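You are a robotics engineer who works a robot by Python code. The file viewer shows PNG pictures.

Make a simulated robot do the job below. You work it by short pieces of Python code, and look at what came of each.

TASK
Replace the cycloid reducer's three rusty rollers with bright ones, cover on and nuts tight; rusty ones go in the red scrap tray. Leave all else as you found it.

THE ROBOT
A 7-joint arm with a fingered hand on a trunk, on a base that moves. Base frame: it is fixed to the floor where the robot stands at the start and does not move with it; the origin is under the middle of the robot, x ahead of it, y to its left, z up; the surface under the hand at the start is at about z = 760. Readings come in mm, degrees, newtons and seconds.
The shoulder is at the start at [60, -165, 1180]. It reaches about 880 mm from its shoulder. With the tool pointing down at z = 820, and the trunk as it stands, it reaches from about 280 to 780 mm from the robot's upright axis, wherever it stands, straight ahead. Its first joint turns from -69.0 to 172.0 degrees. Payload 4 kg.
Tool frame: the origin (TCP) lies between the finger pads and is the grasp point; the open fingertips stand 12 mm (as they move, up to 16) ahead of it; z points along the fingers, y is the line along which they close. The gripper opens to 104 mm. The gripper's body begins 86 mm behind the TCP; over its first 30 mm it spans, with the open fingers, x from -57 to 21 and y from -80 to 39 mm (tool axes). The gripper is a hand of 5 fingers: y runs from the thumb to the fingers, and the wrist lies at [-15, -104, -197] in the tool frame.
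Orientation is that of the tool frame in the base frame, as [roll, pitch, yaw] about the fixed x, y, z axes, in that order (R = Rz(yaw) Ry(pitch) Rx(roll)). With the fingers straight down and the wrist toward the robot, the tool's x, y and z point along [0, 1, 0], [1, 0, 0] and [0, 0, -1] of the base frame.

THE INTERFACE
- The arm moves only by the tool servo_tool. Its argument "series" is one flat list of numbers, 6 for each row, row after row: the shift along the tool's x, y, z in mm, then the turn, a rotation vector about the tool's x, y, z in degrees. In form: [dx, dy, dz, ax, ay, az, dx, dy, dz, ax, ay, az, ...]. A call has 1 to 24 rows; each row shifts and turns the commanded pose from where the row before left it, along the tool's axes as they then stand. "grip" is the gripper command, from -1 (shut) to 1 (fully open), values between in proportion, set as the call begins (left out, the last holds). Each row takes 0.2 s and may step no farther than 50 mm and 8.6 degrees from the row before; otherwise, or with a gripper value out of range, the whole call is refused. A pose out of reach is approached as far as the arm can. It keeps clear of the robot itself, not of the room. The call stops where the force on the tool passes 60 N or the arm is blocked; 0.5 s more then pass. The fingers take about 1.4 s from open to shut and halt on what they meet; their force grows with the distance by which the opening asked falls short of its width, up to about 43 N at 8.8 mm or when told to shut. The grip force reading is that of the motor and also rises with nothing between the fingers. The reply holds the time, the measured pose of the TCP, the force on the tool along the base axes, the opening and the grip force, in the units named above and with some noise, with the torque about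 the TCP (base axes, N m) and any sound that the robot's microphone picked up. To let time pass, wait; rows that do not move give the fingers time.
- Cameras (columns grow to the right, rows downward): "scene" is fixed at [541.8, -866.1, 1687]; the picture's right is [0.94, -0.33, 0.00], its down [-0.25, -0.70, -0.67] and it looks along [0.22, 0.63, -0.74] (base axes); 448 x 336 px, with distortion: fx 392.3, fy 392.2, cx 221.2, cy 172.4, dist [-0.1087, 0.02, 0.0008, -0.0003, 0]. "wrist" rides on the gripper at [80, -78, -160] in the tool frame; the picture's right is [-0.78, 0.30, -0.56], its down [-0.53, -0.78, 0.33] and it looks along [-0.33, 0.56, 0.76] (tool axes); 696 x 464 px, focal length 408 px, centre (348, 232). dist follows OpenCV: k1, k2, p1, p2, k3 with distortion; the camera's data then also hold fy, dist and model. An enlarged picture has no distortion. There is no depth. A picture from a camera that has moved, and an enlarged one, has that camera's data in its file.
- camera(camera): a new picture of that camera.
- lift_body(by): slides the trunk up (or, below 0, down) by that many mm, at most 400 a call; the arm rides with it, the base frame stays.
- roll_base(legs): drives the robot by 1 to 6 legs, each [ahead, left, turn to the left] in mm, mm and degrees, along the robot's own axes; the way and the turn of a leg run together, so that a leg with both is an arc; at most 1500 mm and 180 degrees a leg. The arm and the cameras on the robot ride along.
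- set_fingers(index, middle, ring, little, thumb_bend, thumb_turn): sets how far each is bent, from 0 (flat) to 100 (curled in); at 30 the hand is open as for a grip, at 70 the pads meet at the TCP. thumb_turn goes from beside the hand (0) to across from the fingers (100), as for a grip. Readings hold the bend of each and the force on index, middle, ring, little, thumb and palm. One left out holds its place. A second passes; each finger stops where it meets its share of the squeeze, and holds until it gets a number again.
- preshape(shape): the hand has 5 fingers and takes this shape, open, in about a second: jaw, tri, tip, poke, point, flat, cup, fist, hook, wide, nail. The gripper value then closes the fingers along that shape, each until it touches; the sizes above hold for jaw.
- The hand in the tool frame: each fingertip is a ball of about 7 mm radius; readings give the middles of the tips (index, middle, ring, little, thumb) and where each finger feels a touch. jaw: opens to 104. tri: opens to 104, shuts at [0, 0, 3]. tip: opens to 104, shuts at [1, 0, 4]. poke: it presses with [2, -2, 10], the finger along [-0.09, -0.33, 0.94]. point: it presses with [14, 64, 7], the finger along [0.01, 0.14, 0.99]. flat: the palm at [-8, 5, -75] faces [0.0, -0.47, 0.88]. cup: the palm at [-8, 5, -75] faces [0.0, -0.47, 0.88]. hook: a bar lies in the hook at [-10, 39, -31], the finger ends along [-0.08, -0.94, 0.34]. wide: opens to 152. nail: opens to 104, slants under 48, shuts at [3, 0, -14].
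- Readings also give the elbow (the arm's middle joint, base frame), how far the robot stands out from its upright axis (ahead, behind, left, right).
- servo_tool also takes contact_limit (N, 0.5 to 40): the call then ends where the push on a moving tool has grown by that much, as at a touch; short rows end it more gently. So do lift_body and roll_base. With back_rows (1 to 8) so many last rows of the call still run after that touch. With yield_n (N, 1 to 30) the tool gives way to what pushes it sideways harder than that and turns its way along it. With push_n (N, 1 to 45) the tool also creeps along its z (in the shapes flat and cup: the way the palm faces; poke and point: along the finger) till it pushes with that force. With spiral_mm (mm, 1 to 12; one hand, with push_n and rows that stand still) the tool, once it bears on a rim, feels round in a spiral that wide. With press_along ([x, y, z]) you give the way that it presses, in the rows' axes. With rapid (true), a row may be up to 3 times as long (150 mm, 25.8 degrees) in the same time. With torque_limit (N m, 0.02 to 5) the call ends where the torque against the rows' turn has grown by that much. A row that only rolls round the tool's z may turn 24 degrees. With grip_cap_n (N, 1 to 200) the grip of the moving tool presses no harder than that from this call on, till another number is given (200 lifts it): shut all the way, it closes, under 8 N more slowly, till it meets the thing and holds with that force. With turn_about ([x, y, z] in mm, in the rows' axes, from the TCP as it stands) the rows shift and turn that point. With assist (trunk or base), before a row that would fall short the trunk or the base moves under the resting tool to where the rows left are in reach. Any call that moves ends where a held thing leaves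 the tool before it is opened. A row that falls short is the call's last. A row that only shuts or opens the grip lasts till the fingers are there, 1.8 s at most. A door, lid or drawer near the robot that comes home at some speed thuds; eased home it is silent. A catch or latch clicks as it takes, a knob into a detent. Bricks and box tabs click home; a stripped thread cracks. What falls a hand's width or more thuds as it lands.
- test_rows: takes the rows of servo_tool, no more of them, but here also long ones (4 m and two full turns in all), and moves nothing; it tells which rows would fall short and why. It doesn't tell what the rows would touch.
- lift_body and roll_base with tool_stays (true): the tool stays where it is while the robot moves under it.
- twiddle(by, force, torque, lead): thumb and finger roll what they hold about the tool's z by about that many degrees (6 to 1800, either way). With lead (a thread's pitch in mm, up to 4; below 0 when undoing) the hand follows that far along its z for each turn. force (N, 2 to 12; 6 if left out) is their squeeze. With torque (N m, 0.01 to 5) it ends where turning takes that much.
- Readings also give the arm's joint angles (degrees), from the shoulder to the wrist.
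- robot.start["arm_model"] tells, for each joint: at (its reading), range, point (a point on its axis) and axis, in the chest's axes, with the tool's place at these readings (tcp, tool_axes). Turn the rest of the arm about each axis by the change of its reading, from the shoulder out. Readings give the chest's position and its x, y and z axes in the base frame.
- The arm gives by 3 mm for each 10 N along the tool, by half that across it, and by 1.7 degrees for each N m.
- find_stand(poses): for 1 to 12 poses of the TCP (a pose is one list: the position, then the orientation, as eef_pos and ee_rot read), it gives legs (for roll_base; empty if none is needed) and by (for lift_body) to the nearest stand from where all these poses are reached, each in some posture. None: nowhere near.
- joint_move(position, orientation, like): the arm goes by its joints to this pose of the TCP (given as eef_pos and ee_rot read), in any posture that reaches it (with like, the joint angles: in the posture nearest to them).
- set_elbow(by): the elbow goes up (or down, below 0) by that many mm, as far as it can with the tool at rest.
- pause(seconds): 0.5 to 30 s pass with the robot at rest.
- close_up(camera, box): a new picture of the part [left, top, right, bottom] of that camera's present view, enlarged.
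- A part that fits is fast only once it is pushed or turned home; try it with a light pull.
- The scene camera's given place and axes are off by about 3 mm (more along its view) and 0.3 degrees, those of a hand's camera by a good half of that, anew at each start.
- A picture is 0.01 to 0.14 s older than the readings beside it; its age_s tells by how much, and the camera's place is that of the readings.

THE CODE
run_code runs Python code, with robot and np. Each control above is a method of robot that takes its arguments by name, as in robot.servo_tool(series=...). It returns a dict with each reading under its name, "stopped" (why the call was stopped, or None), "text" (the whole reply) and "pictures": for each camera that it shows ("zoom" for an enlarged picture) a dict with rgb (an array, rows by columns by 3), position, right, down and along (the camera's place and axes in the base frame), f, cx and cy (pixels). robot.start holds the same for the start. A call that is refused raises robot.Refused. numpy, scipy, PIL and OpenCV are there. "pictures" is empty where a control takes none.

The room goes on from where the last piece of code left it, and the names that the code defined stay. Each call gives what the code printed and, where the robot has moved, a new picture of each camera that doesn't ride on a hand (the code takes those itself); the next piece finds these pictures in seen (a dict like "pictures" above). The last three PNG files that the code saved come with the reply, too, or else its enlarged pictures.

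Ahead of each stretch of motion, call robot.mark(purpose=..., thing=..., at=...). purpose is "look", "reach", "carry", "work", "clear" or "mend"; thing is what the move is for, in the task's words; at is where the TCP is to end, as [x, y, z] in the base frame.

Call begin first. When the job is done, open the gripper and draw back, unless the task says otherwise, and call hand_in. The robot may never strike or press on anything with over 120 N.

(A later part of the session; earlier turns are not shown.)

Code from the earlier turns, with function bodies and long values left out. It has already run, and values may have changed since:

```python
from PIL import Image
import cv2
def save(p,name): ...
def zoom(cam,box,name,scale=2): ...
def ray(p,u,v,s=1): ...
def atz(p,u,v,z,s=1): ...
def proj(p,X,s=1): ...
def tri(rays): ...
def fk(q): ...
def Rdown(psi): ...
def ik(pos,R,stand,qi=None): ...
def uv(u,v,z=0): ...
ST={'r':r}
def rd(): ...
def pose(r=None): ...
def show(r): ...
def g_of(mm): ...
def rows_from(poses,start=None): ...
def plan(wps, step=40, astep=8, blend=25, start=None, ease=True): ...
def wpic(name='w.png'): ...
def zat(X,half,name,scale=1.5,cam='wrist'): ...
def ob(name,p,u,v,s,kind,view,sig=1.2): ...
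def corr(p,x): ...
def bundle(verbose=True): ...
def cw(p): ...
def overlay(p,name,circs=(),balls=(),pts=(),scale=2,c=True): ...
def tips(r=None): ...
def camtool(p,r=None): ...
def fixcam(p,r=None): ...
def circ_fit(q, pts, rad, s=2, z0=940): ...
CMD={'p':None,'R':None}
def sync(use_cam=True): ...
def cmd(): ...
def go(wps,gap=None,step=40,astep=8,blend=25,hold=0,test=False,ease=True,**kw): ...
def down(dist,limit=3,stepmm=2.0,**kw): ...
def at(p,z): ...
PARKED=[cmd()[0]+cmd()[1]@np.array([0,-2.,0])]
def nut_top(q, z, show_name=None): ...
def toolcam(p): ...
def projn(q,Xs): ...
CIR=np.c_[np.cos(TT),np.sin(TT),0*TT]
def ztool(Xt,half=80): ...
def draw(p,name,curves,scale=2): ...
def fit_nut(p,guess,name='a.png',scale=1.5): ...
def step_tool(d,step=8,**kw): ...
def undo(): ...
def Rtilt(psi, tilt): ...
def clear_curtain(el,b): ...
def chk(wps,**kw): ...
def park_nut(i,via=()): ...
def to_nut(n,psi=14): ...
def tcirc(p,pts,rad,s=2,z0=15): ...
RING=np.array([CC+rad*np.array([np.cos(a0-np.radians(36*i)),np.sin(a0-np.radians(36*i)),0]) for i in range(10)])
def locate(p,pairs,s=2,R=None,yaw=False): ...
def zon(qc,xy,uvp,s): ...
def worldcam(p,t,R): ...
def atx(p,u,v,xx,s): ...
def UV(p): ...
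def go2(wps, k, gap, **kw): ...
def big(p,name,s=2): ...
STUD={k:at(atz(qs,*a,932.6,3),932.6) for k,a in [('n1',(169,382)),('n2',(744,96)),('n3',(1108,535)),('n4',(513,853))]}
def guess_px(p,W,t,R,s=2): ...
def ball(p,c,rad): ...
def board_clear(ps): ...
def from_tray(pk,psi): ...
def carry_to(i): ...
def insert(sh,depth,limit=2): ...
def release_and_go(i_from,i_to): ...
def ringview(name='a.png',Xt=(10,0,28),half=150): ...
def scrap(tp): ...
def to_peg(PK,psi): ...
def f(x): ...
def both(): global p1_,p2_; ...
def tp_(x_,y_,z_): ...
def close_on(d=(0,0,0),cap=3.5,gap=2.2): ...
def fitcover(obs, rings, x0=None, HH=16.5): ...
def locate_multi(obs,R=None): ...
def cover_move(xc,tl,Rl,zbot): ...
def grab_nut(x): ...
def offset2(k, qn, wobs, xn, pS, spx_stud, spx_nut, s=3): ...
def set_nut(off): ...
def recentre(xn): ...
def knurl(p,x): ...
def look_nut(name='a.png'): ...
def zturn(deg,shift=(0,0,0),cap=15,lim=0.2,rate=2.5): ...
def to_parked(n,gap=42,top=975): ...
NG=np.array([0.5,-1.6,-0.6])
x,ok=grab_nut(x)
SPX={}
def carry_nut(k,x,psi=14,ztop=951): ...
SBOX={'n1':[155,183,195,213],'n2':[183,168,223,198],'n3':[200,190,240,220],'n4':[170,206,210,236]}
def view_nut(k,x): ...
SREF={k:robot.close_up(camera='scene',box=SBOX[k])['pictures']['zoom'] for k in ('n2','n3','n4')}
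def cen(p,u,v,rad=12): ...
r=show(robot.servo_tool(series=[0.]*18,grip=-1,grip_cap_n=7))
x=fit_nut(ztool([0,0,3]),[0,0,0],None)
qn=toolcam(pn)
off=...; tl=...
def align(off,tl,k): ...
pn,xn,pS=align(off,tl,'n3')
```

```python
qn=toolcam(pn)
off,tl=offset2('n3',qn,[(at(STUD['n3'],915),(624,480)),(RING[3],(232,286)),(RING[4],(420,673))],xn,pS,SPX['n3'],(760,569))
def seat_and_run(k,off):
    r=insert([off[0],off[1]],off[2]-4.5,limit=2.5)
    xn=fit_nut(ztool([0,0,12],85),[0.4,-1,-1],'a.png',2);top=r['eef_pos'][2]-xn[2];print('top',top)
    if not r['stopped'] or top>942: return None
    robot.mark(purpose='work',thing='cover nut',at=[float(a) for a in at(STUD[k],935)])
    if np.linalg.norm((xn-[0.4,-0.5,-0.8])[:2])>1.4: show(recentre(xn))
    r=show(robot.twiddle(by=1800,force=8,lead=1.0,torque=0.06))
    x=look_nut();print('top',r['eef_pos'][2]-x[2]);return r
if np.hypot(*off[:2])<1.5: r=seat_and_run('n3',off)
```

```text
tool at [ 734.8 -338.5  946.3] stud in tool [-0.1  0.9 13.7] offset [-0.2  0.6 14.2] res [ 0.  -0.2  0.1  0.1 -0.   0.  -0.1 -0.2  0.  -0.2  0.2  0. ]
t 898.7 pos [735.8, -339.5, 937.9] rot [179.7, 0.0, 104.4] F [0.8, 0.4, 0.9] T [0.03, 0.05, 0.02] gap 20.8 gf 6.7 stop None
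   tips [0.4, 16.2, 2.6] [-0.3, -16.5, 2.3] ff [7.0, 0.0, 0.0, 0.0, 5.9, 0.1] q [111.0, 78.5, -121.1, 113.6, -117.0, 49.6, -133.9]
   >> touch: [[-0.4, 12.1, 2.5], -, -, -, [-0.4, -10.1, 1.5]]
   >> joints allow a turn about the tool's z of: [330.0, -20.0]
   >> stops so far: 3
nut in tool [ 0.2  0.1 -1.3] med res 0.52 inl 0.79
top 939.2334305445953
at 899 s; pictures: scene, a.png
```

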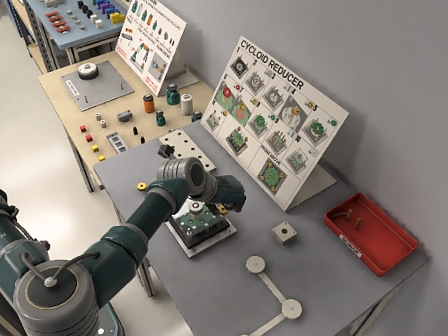

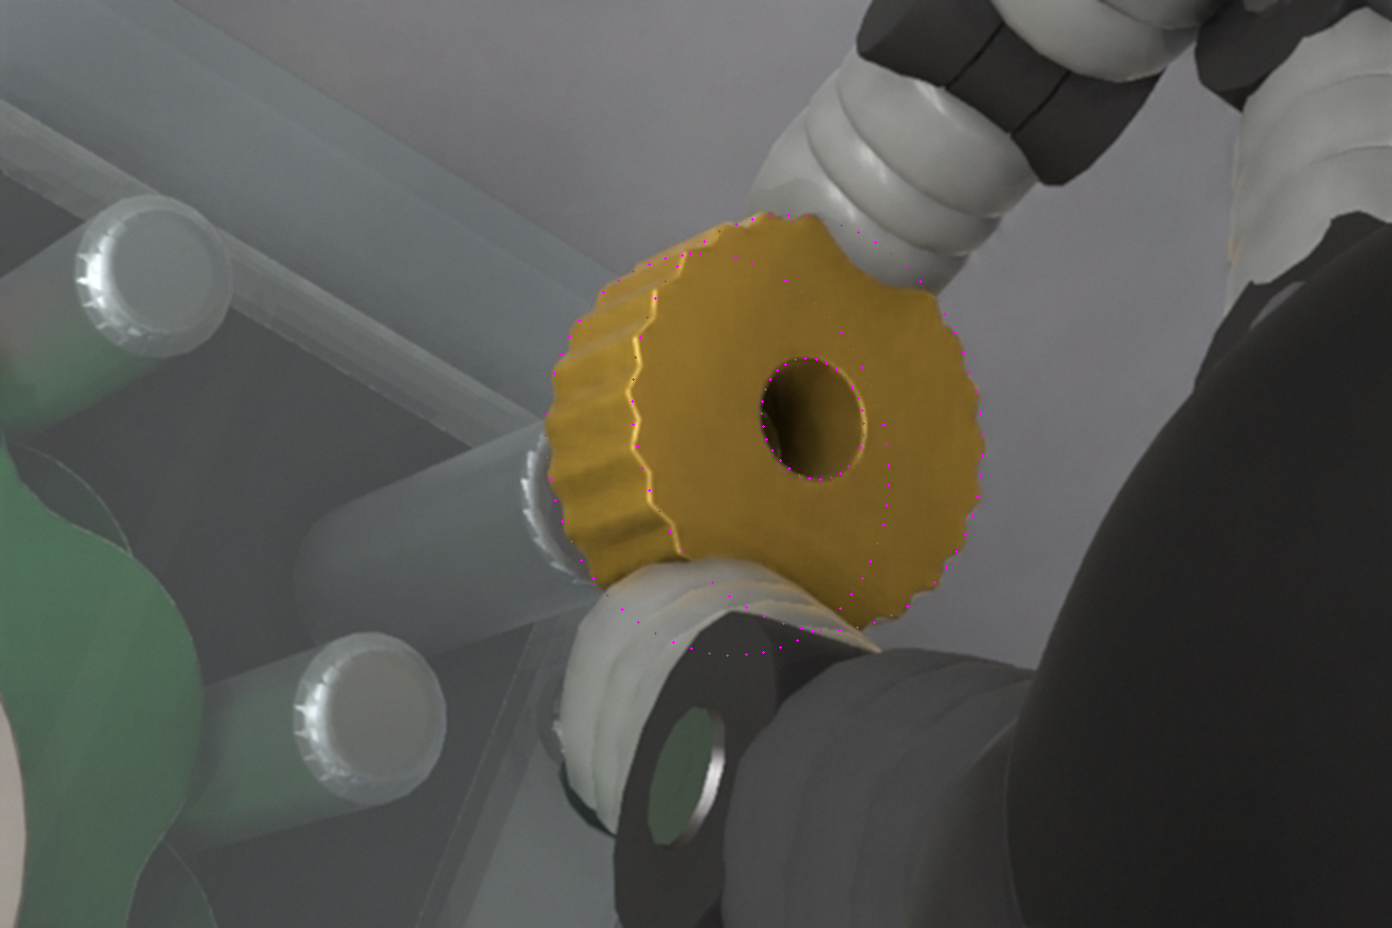

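```python
robot.mark(purpose='work',thing='cover nut',at=[float(a) for a in at(STUD['n3'],935)])
r=show(robot.twiddle(by=1800,force=8,lead=0.9,torque=0.06))
x=look_nut();print('top',r['eef_pos'][2]-x[2])
```

```text
t 950.2 pos [734.7, -339.5, 934.5] rot [179.8, -0.2, 104.1] F [0.6, -0.1, 0.1] T [-0.01, 0.0, -0.01] gap 29.1 gf 0.0 stop the twist at the wrist rose to the torque asked for
   tips [-0.2, 20.2, 4.3] [-0.5, -19.8, 1.7] ff [0.1, 0.1, 0.1, 0.0, 0.0, 0.1] q [110.5, 78.4, -121.2, 113.6, -117.5, 49.2, -133.3]
   >> stops so far: 3
   >> fingers rolled: 1175.0
   >> strokes: 26
   >> stopped: the twist at the wrist rose to the torque asked for
nut in tool [ 0.6  0.2 -1.8] med res 0.52 inl 0.86
knurl (np.float64(8.4), np.float64(0.25))
top 936.3242980925365
at 950 s; pictures: scene, a.png
```

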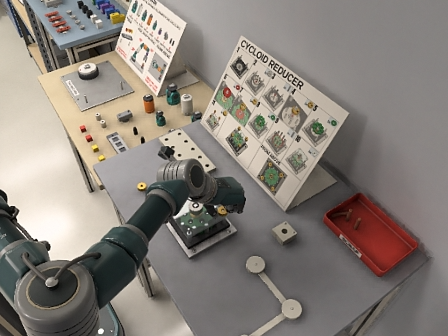

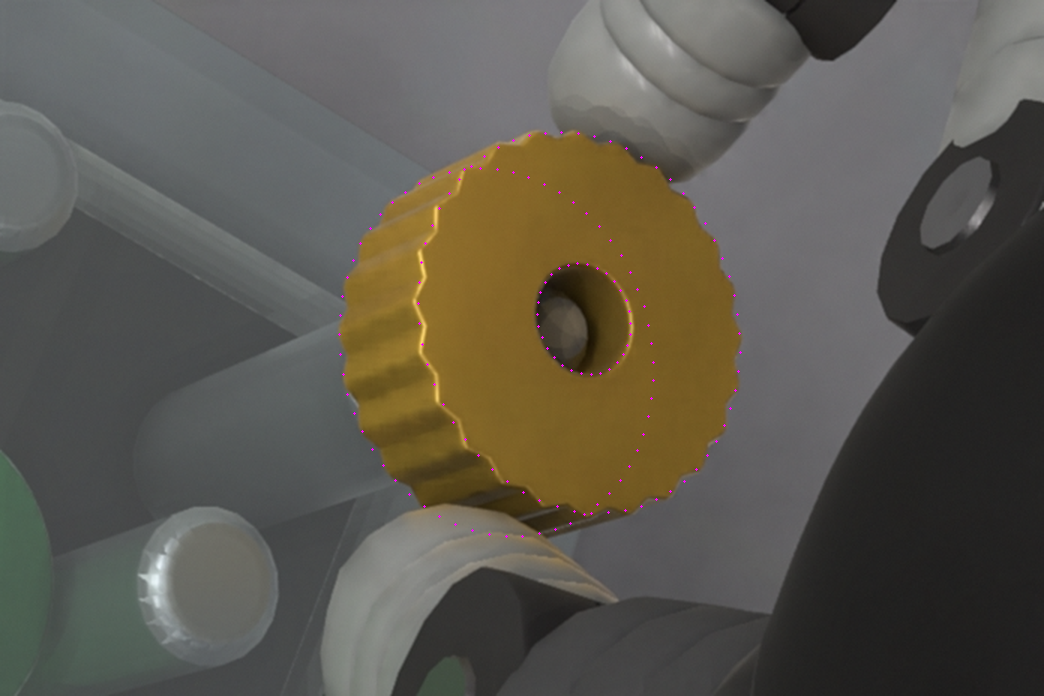

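```python
sync()
def grab_nut(x):
    c,R=cmd();tg=c+R@(x-NG)
    r=go([(tg+[0,0,10],None),(tg,None)],step=5,blend=3,contact_limit=2.5)
    x=fit_nut(ztool([0,0,3]),[0,0,0],None)
    if r['stopped']: return x,False
    d=x-NG;d[2]=0
    if np.linalg.norm(d)>3: return x,False
    d[1]=0
    if abs(d[0])<0.4: d[:]=0
    r=show(robot.servo_tool(series=[float(d[0]),float(d[1]),0,0,0,0]+[0.]*42,grip=-1,grip_cap_n=7));CMD['p']=CMD['p']+CMD['R']@d
    x=fit_nut(ztool([0,0,3]),[0,0,0],'c.png')
    return x,r['finger forces'][0]>4
NG=np.array([0.5,-0.8,-0.8])
x=to_parked(PARKED[2],top=985)
if np.hypot(x[0],x[1])<7 and 18<x[2]<30:
    x,ok=grab_nut(x);print(ok)
    if ok: pn,xn,pS=carry_nut('n4',x,ztop=950)
```

```text
t 954.5 pos [570.3, -147.9, 897.5] rot [-180.0, -0.1, 104.1] F [-0.4, 0.7, -1.1] T [0.01, -0.02, 0.0] gap 42.0 gf 0.1 stop None
   tips [0.4, 28.0, 2.8] [-0.5, -29.2, 2.4] ff [0.0, 0.1, 0.0, 0.1, 0.0, 0.0] q [100.3, 48.5, -121.5, 140.2, -142.8, 75.5, -75.5]
   >> mean force: [0.76, 0.12, 0.02]
   >> joints allow a turn about the tool's z of: [290.0, -60.0]
   >> stops so far: 3
cmd [ 571.9 -146.6  897. ]
nut in tool [ 0.2  0.2 23.6] med res 0.42 inl 0.86
t 956.3 pos [572.4, -148.0, 872.7] rot [-180.0, -0.1, 104.2] F [-0.3, 0.1, 0.4] T [0.03, 0.0, 0.0] gap 42.0 gf 0.0 stop None
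   tips [0.4, 28.0, 2.8] [-0.5, -29.2, 2.4] ff [0.1, 0.1, 0.0, 0.2, 0.1, 0.0] q [96.5, 47.7, -123.0, 138.3, -147.5, 74.7, -74.2]
   >> joints allow a turn about the tool's z of: [290.0, -60.0]
   >> stops so far: 3
nut in tool [ 0.9 -1.3 -1.3] med res 0.44 inl 0.78
t 959.2 pos [572.6, -148.0, 872.9] rot [-180.0, -0.1, 104.2] F [-0.8, 0.2, 0.2] T [-0.01, -0.01, -0.03] gap 17.7 gf 7.4 stop None
   tips [0.0, 15.4, 4.0] [0.9, -15.8, 3.5] ff [6.1, 0.0, 0.0, 0.0, 6.1, 0.1] q [96.6, 47.8, -123.0, 138.3, -147.5, 74.7, -74.2]
   >> mean force: [0.03, -0.04, 0.1]
   >> touch: [[-0.6, 12.2, 4.0], -, -, -, [0.9, -10.0, 2.9]]
   >> joints allow a turn about the tool's z of: [290.0, -60.0]
   >> stops so far: 3
nut in tool [ 1.4  0.5 -1.1] med res 0.68 inl 0.67
True
board (224, ((24, 65, -55), 585, -257, 946))
t 963.9 pos [644.9, -364.0, 948.1] rot [-180.0, -0.1, 104.2] F [0.1, 0.2, 0.0] T [0.04, 0.02, -0.01] gap 17.7 gf 7.1 stop None
   tips [0.0, 15.4, 4.0] [-0.1, -15.5, 3.9] ff [6.5, 0.0, 0.0, 0.0, 6.5, 0.0] q [114.3, 95.5, -119.0, 130.6, -119.4, 58.8, -136.7]
   >> touch: [[0.4, 12.5, 4.6], -, -, -, [0.3, -9.9, 3.0]]
   >> joints allow a turn about the tool's z of: [320.0, -20.0]
   >> stops so far: 3
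cmd [ 644.6 -362.8  948.9]
nut in tool [ 1.4  0.5 -1.2] med res 0.52 inl 0.76
{6: (574, 206), 7: (202, 244), 'post top': (579, 474), 'post foot': (385, 547)}
at 964 s; pictures: scene, c.png, a.png, b.png
```

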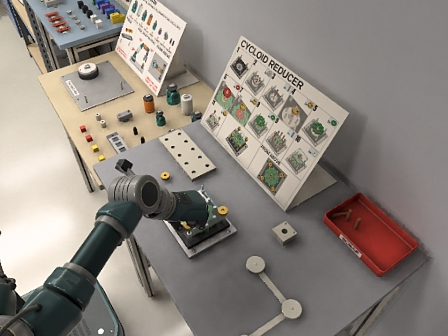

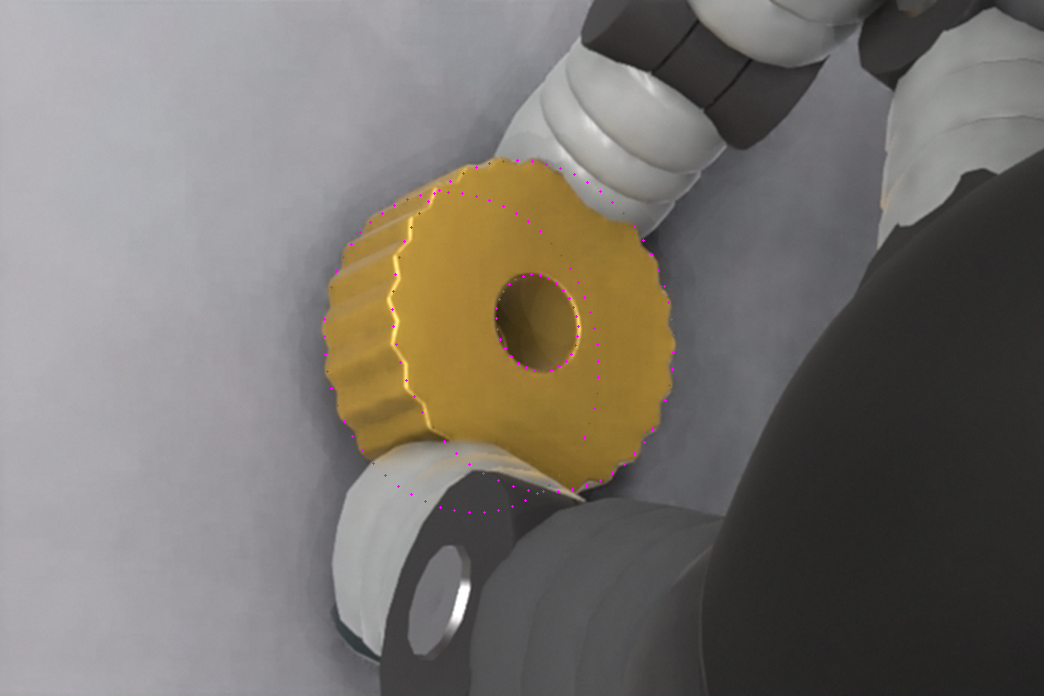

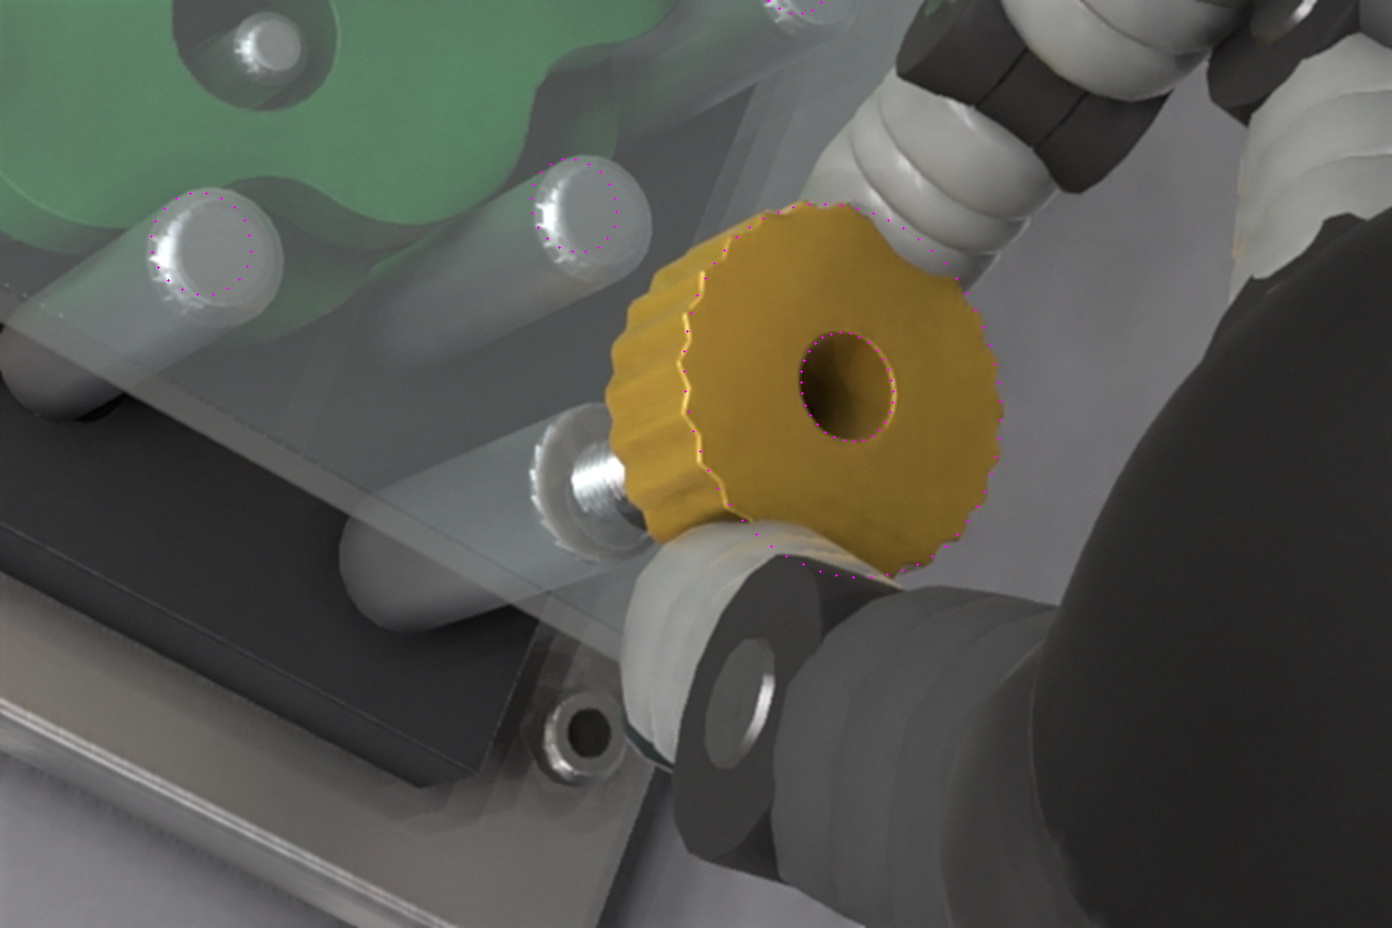

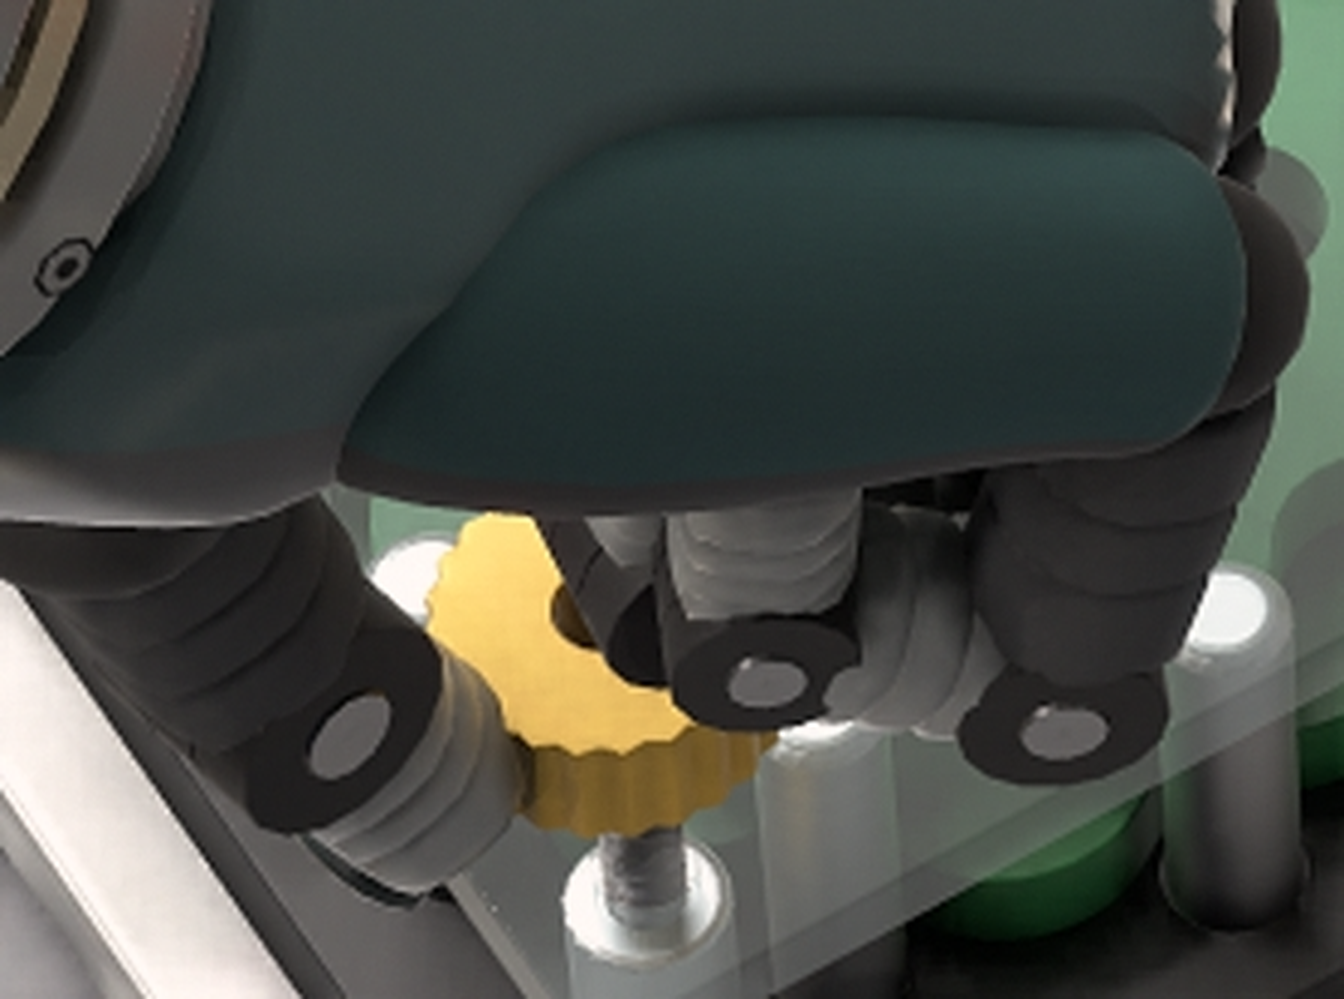

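```python
qn=toolcam(pn)
off,tl=offset2('n4',qn,[(at(STUD['n4'],915),(605,483)),(at(STUD['n4'],881.5),(408,556)),(RING[6],(598,213)),(RING[7],(222,252))],xn,pS,SPX['n4'],(603,610))
def seat_and_run(k,off,tl):
    CMD['p']=tl.copy();CMD['R']=pose()[1]
    r=insert([off[0],off[1]],off[2]-5.0,limit=2.5)
    xn=fit_nut(ztool([0,0,12],85),[0.4,-1,-1],'a.png',2);top=r['eef_pos'][2]-xn[2];print('top',top)
    if top>941.3: return None
    robot.mark(purpose='work',thing='cover nut',at=[float(a) for a in at(STUD[k],935)])
    if np.linalg.norm((xn-[0.4,-0.3,-0.8])[:2])>1.7: show(recentre(xn))
    r=show(robot.twiddle(by=1800,force=8,lead=0.8,torque=0.06))
    x=look_nut('b.png');print('top',r['eef_pos'][2]-x[2]);return r
print(ST['r']['elbow'],UV(np.array(ST['r']['elbow'])))
if np.hypot(*off[:2])<2.2: r=seat_and_run('n4',off,tl)
```

```text
tool at [ 643.7 -362.   948.9] stud in tool [ 0.4  1.1 16.3] offset [-1.   0.6 17.5] res [ 0.2  0.   0.1  0.1  0.1  0.   0.  -0.2  0.1 -0.5  0.  -0.1  0.   0.1  0.2]
[325.3, -633.0, 1162.5] [ 163. -693. 1162.]
t 966.5 pos [645.4, -365.2, 937.1] rot [-180.0, -0.1, 104.2] F [0.1, 1.9, -0.9] T [0.05, -0.03, 0.0] gap 18.2 gf 7.1 stop stopped in row 9: the force on the tool changed by as much as was asked; the commanded pose now lies on the row's line, as far along as the tool got
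   tips [0.0, 15.4, 4.0] [1.5, -15.6, 3.1] ff [6.7, 0.0, 0.1, 0.0, 6.8, 0.1] q [112.9, 95.5, -119.9, 130.0, -121.0, 56.9, -136.3]
   >> touch: [[-0.1, 11.6, 4.5], -, -, -, [1.4, -10.6, 2.6]]
   >> joints allow a turn about the tool's z of: [330.0, -20.0]
   >> stops so far: 3
   >> stopped in row 9: the force on the tool changed by as much as was asked; the commanded pose now lies on the row's line, as far along as the tool got
nut in tool [ 2.3  0.3 -1.5] med res 0.63 inl 0.74
top 938.6492372824636
t 968.2 pos [644.0, -361.7, 938.9] rot [-180.0, -0.1, 104.2] F [1.4, 0.6, 0.7] T [0.0, 0.01, -0.01] gap 29.1 gf 0.0 stop None
   tips [-0.4, 22.1, 4.0] [0.1, -22.6, 3.4] ff [0.0, 0.1, 0.1, 0.1, 0.0, 0.0] q [112.8, 95.2, -119.8, 130.2, -121.1, 57.2, -135.8]
   >> joints allow a turn about the tool's z of: [320.0, -20.0]
   >> stops so far: 3
t 1022.1 pos [644.7, -363.4, 936.0] rot [-180.0, -0.1, 104.2] F [0.0, 0.5, 1.2] T [0.04, 0.01, -0.01] gap 26.8 gf 0.0 stop the twist at the wrist rose to the torque asked for
   tips [-0.1, 20.3, 3.5] [0.5, -20.2, 2.3] ff [0.0, 0.1, 0.1, 0.0, 0.1, 0.1] q [112.5, 95.0, -120.1, 130.1, -121.6, 56.7, -135.4]
   >> mean force: [-0.48, -0.26, 0.24]
   >> stops so far: 3
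   >> fingers rolled: 1175.0
   >> strokes: 26
   >> stopped: the twist at the wrist rose to the torque asked for
nut in tool [ 1.1 -0.5 -0.3] med res 0.56 inl 0.82
knurl (np.float64(2.2), np.float64(0.26))
top 936.3301677994764
at 1022 s; pictures: scene, a.png, b.png
```

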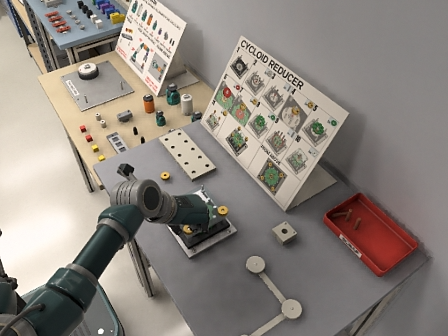

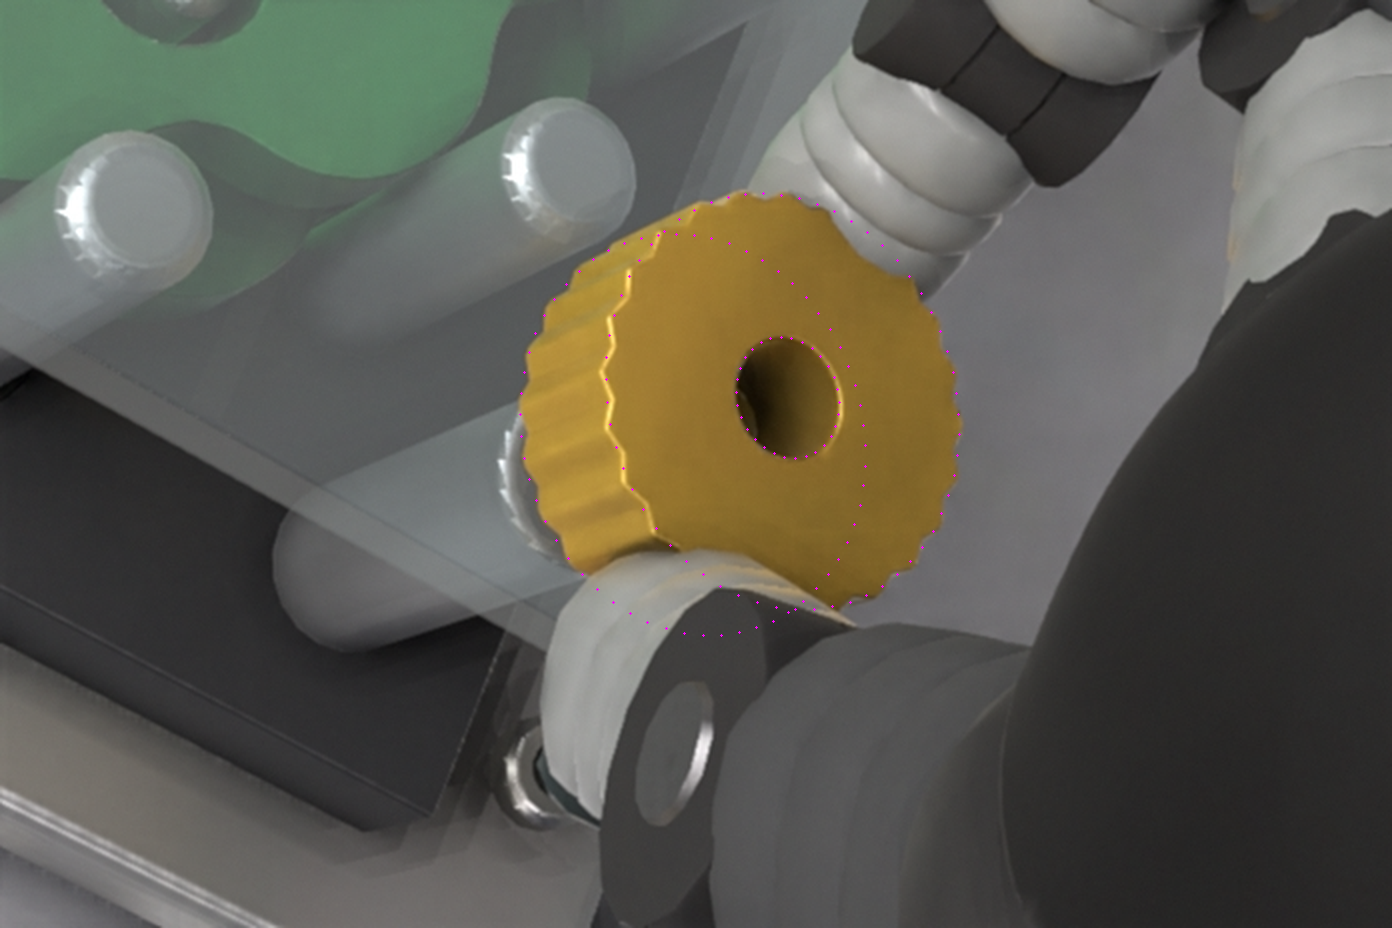

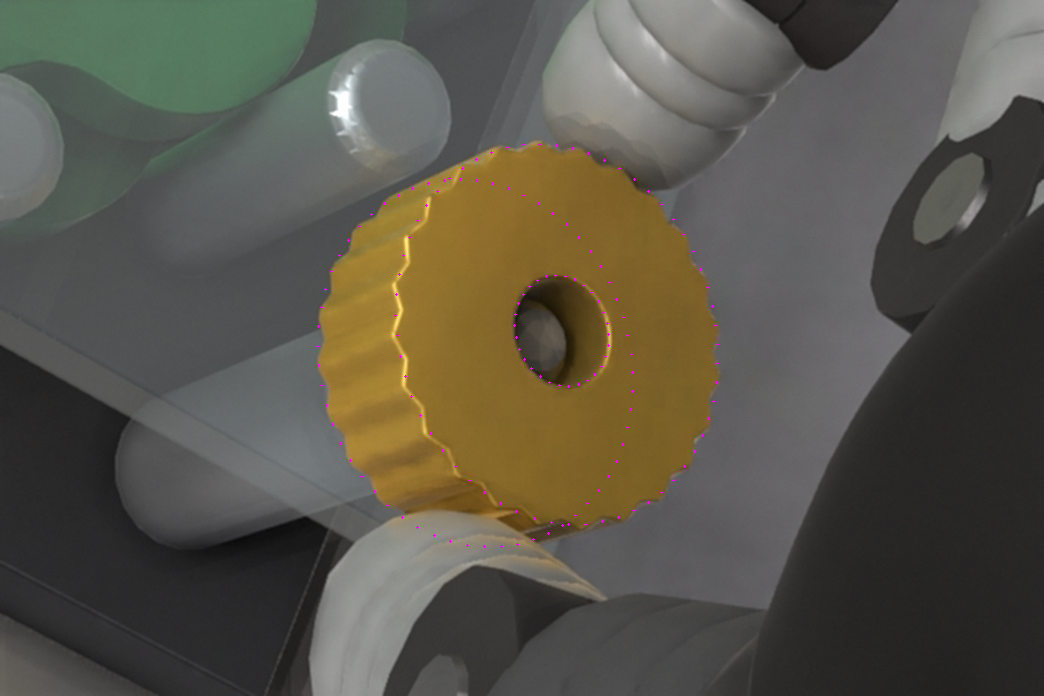

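```python
sync()
x=to_parked(PARKED[3],top=985)
if np.hypot(x[0],x[1])<7 and 18<x[2]<30:
    x,ok=grab_nut(x);print(ok)
    if ok: pn,xn,pS=carry_nut('n2',x,ztop=950)
```

```text
t 1026.3 pos [641.4, -129.4, 897.5] rot [-180.0, -0.1, 104.2] F [-1.0, -0.5, -0.1] T [0.01, 0.0, 0.02] gap 40.4 gf 0.0 stop None
   tips [0.5, 27.8, 3.8] [-0.2, -29.0, 2.9] ff [0.0, 0.0, 0.0, 0.1, 0.0, 0.1] q [99.5, 47.0, -117.1, 127.2, -136.9, 68.3, -85.3]
   >> mean force: [0.15, -0.14, 0.28]
   >> joints allow a turn about the tool's z of: [290.0, -50.0]
   >> stops so far: 3
cmd [ 639.9 -129.5  897. ]
nut in tool [-0.8 -0.9 23.2] med res 0.44 inl 0.83
t 1028.0 pos [640.8, -130.9, 872.0] rot [-180.0, -0.1, 104.2] F [-0.2, 0.4, 0.3] T [0.01, -0.01, 0.04] gap 40.4 gf 0.1 stop None
   tips [0.5, 27.8, 3.8] [-0.2, -29.0, 2.9] ff [0.1, 0.1, 0.1, 0.1, 0.0, 0.0] q [96.1, 46.4, -118.2, 126.0, -141.1, 67.5, -83.6]
   >> joints allow a turn about the tool's z of: [300.0, -50.0]
   >> stops so far: 3
nut in tool [ 0.3  0.  -2.1] med res 0.41 inl 0.82
t 1030.8 pos [641.0, -130.8, 872.3] rot [-180.0, -0.1, 104.2] F [0.3, 0.1, 0.1] T [0.02, -0.03, 0.0] gap 16.0 gf 7.3 stop None
   tips [-0.3, 15.1, 3.4] [0.4, -17.3, 3.1] ff [7.2, 0.0, 0.1, 0.0, 7.0, 0.1] q [96.2, 46.5, -118.2, 126.0, -141.1, 67.5, -83.6]
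   >> mean force: [0.01, 0.03, 0.19]
   >> touch: [[0.7, 10.3, 3.8], -, -, -, [0.1, -12.2, 2.9]]
   >> joints allow a turn about the tool's z of: [300.0, -50.0]
   >> stops so far: 3
nut in tool [ 0.4 -1.4 -1.7] med res 0.51 inl 0.72
True
board (156, ((24, 65, -55), 698, -389, 1012))
t 1034.6 pos [715.3, -246.2, 948.2] rot [-180.0, -0.1, 104.2] F [0.8, 0.0, -0.4] T [-0.03, -0.01, 0.02] gap 16.0 gf 7.1 stop None
   tips [-0.3, 15.1, 3.4] [0.4, -17.3, 3.1] ff [6.9, 0.1, 0.0, 0.0, 6.8, 0.0] q [107.9, 66.9, -116.3, 119.7, -122.6, 57.9, -115.6]
   >> touch: [[1.0, 10.7, 3.7], -, -, -, [0.3, -12.1, 3.2]]
   >> joints allow a turn about the tool's z of: [310.0, -30.0]
   >> stops so far: 3
cmd [ 714.  -247.3  948.3]
nut in tool [ 0.3 -1.2 -1.3] med res 0.47 inl 0.76
{1: (589, 834), 2: (929, 750), 3: (1218, 913), 'post top': (595, 535), 'post foot': (398, 602)}
at 1035 s; pictures: scene, c.png, a.png, b.png
```

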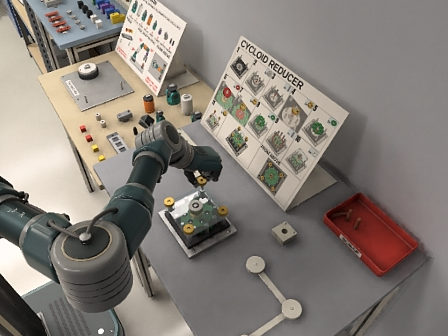

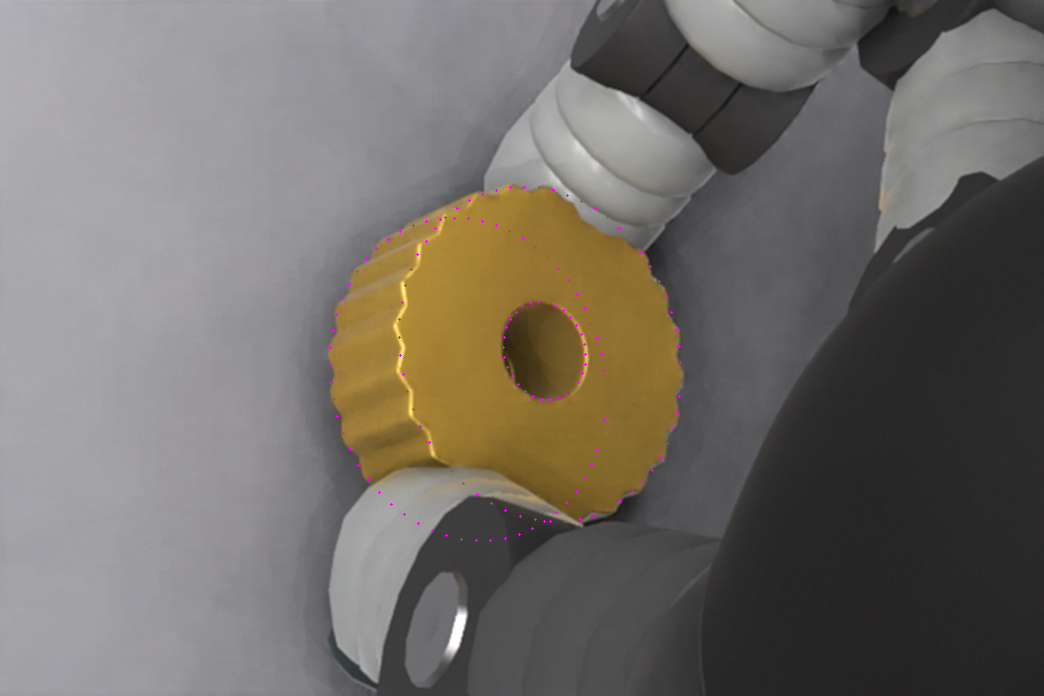

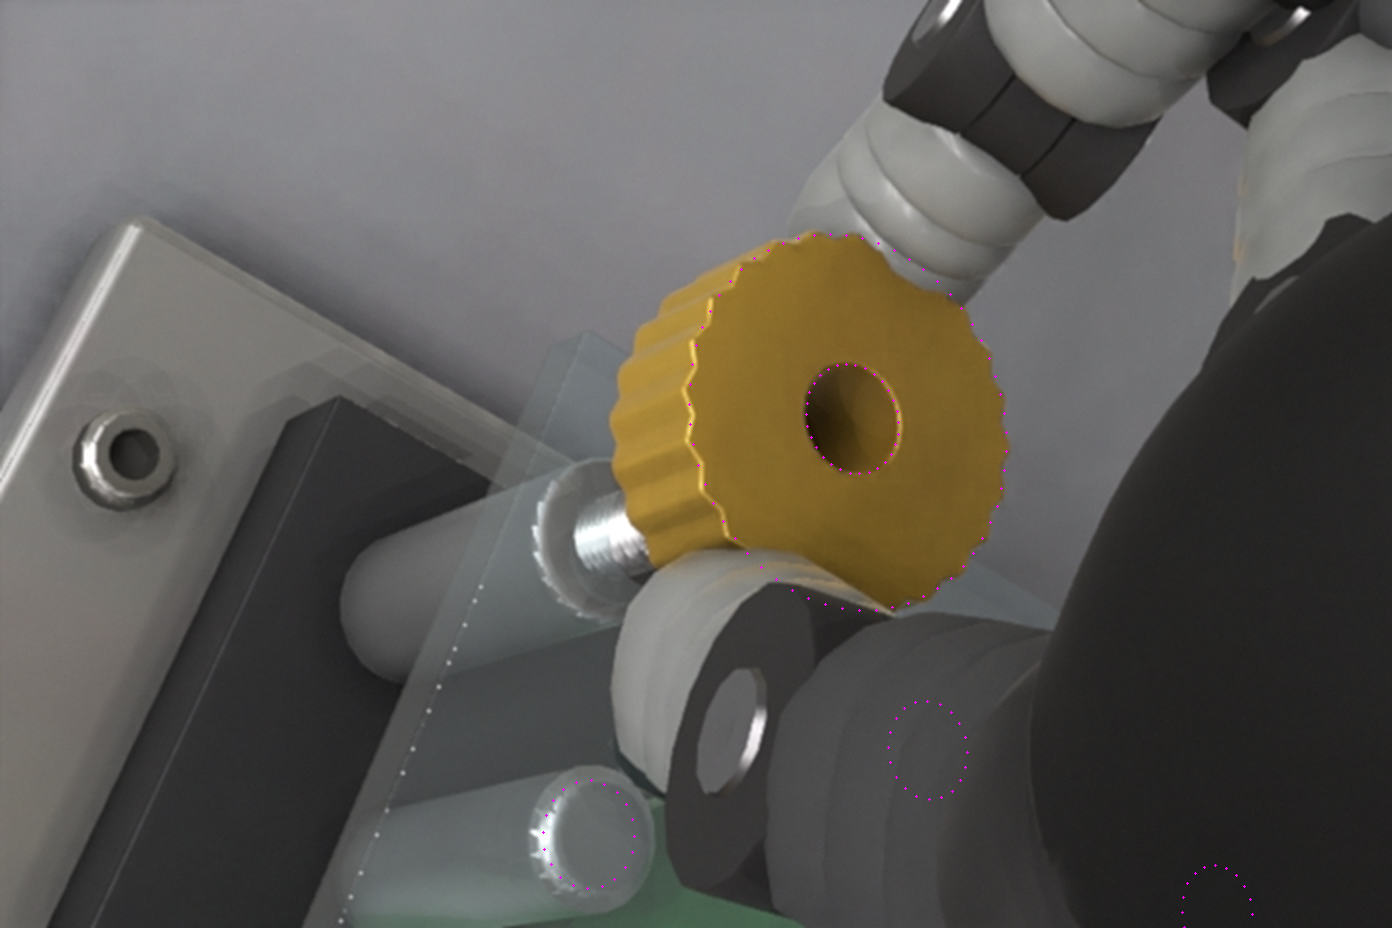

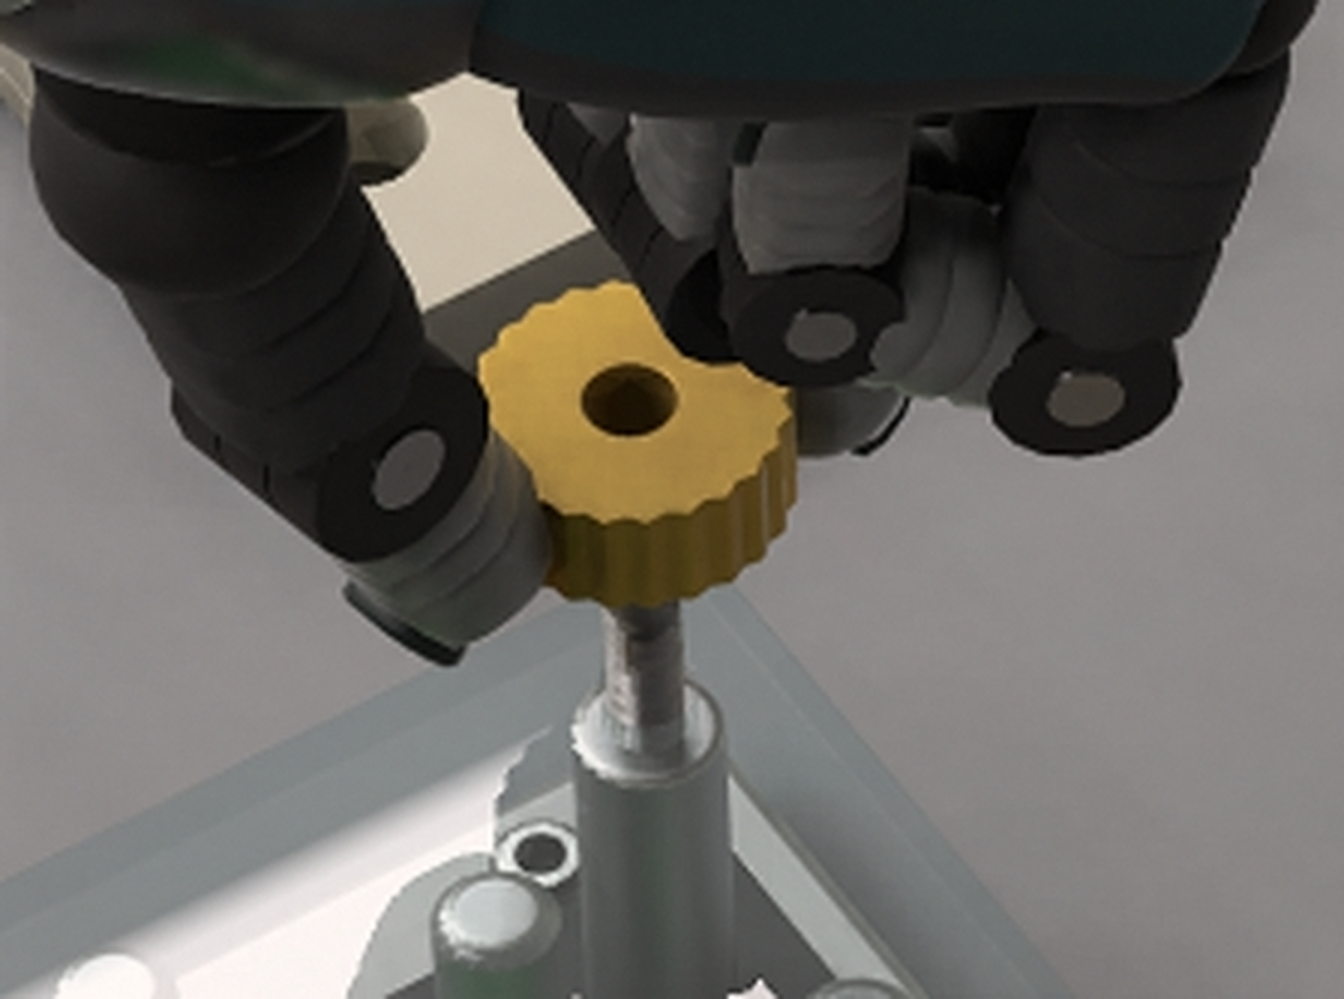

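```python
qn=toolcam(pn)
off,tl=offset2('n2',qn,[(at(STUD['n2'],915),(608,539)),(at(STUD['n2'],881.5),(410,609)),(RING[1],(598,838))],xn,pS,SPX['n2'],(629,400))
if np.hypot(*off[:2])<3.2: r=seat_and_run('n2',off*[0.95,0.95,1],tl)
```

```text
tool at [ 714.3 -244.8  949.6] stud in tool [-2.  -2.3 17. ] offset [-2.2 -1.1 18.3] res [ 0.  -0.1  0.1  0.1  0.2 -0.  -0.2  0.1 -0.1  0.1 -0.   0.3]
t 1037.1 pos [714.8, -247.9, 936.8] rot [-180.0, -0.1, 104.2] F [-1.1, 0.8, -0.2] T [-0.01, -0.02, 0.04] gap 15.9 gf 7.1 stop stopped in row 9: the force on the tool changed by as much as was asked; the commanded pose now lies on the row's line, as far along as the tool got
   tips [0.5, 13.3, 4.2] [0.6, -16.7, 3.1] ff [6.8, 0.1, 0.0, 0.1, 7.9, 0.0] q [106.4, 67.2, -116.6, 119.5, -124.2, 56.7, -115.1]
   >> touch: [[1.4, 9.7, 4.7], -, -, -, [0.3, -11.3, 3.4]]
   >> joints allow a turn about the tool's z of: [310.0, -30.0]
   >> stops so far: 3
   >> stopped in row 9: the force on the tool changed by as much as was asked; the commanded pose now lies on the row's line, as far along as the tool got
nut in tool [ 1.2 -1.6 -1.9] med res 0.5 inl 0.72
top 938.7011333643985
t 1088.7 pos [714.7, -248.6, 934.7] rot [179.9, -0.2, 103.6] F [0.0, 0.0, -0.4] T [0.01, 0.02, -0.01] gap 26.1 gf 0.1 stop the twist at the wrist rose to the torque asked for
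   tips [0.0, 18.9, 4.8] [1.9, -21.8, 3.7] ff [0.1, 0.0, 0.0, 0.1, 0.1, 0.1] q [106.0, 67.1, -116.6, 119.5, -124.8, 56.8, -114.3]
   >> stops so far: 3
   >> fingers rolled: 1184.0
   >> strokes: 26
   >> stopped: the twist at the wrist rose to the torque asked for
nut in tool [ 1.8 -1.8 -1.2] med res 0.48 inl 0.81
knurl (np.float64(0.2), np.float64(0.25))
top 935.9491707474579
at 1089 s; pictures: scene, a.png, b.png
```

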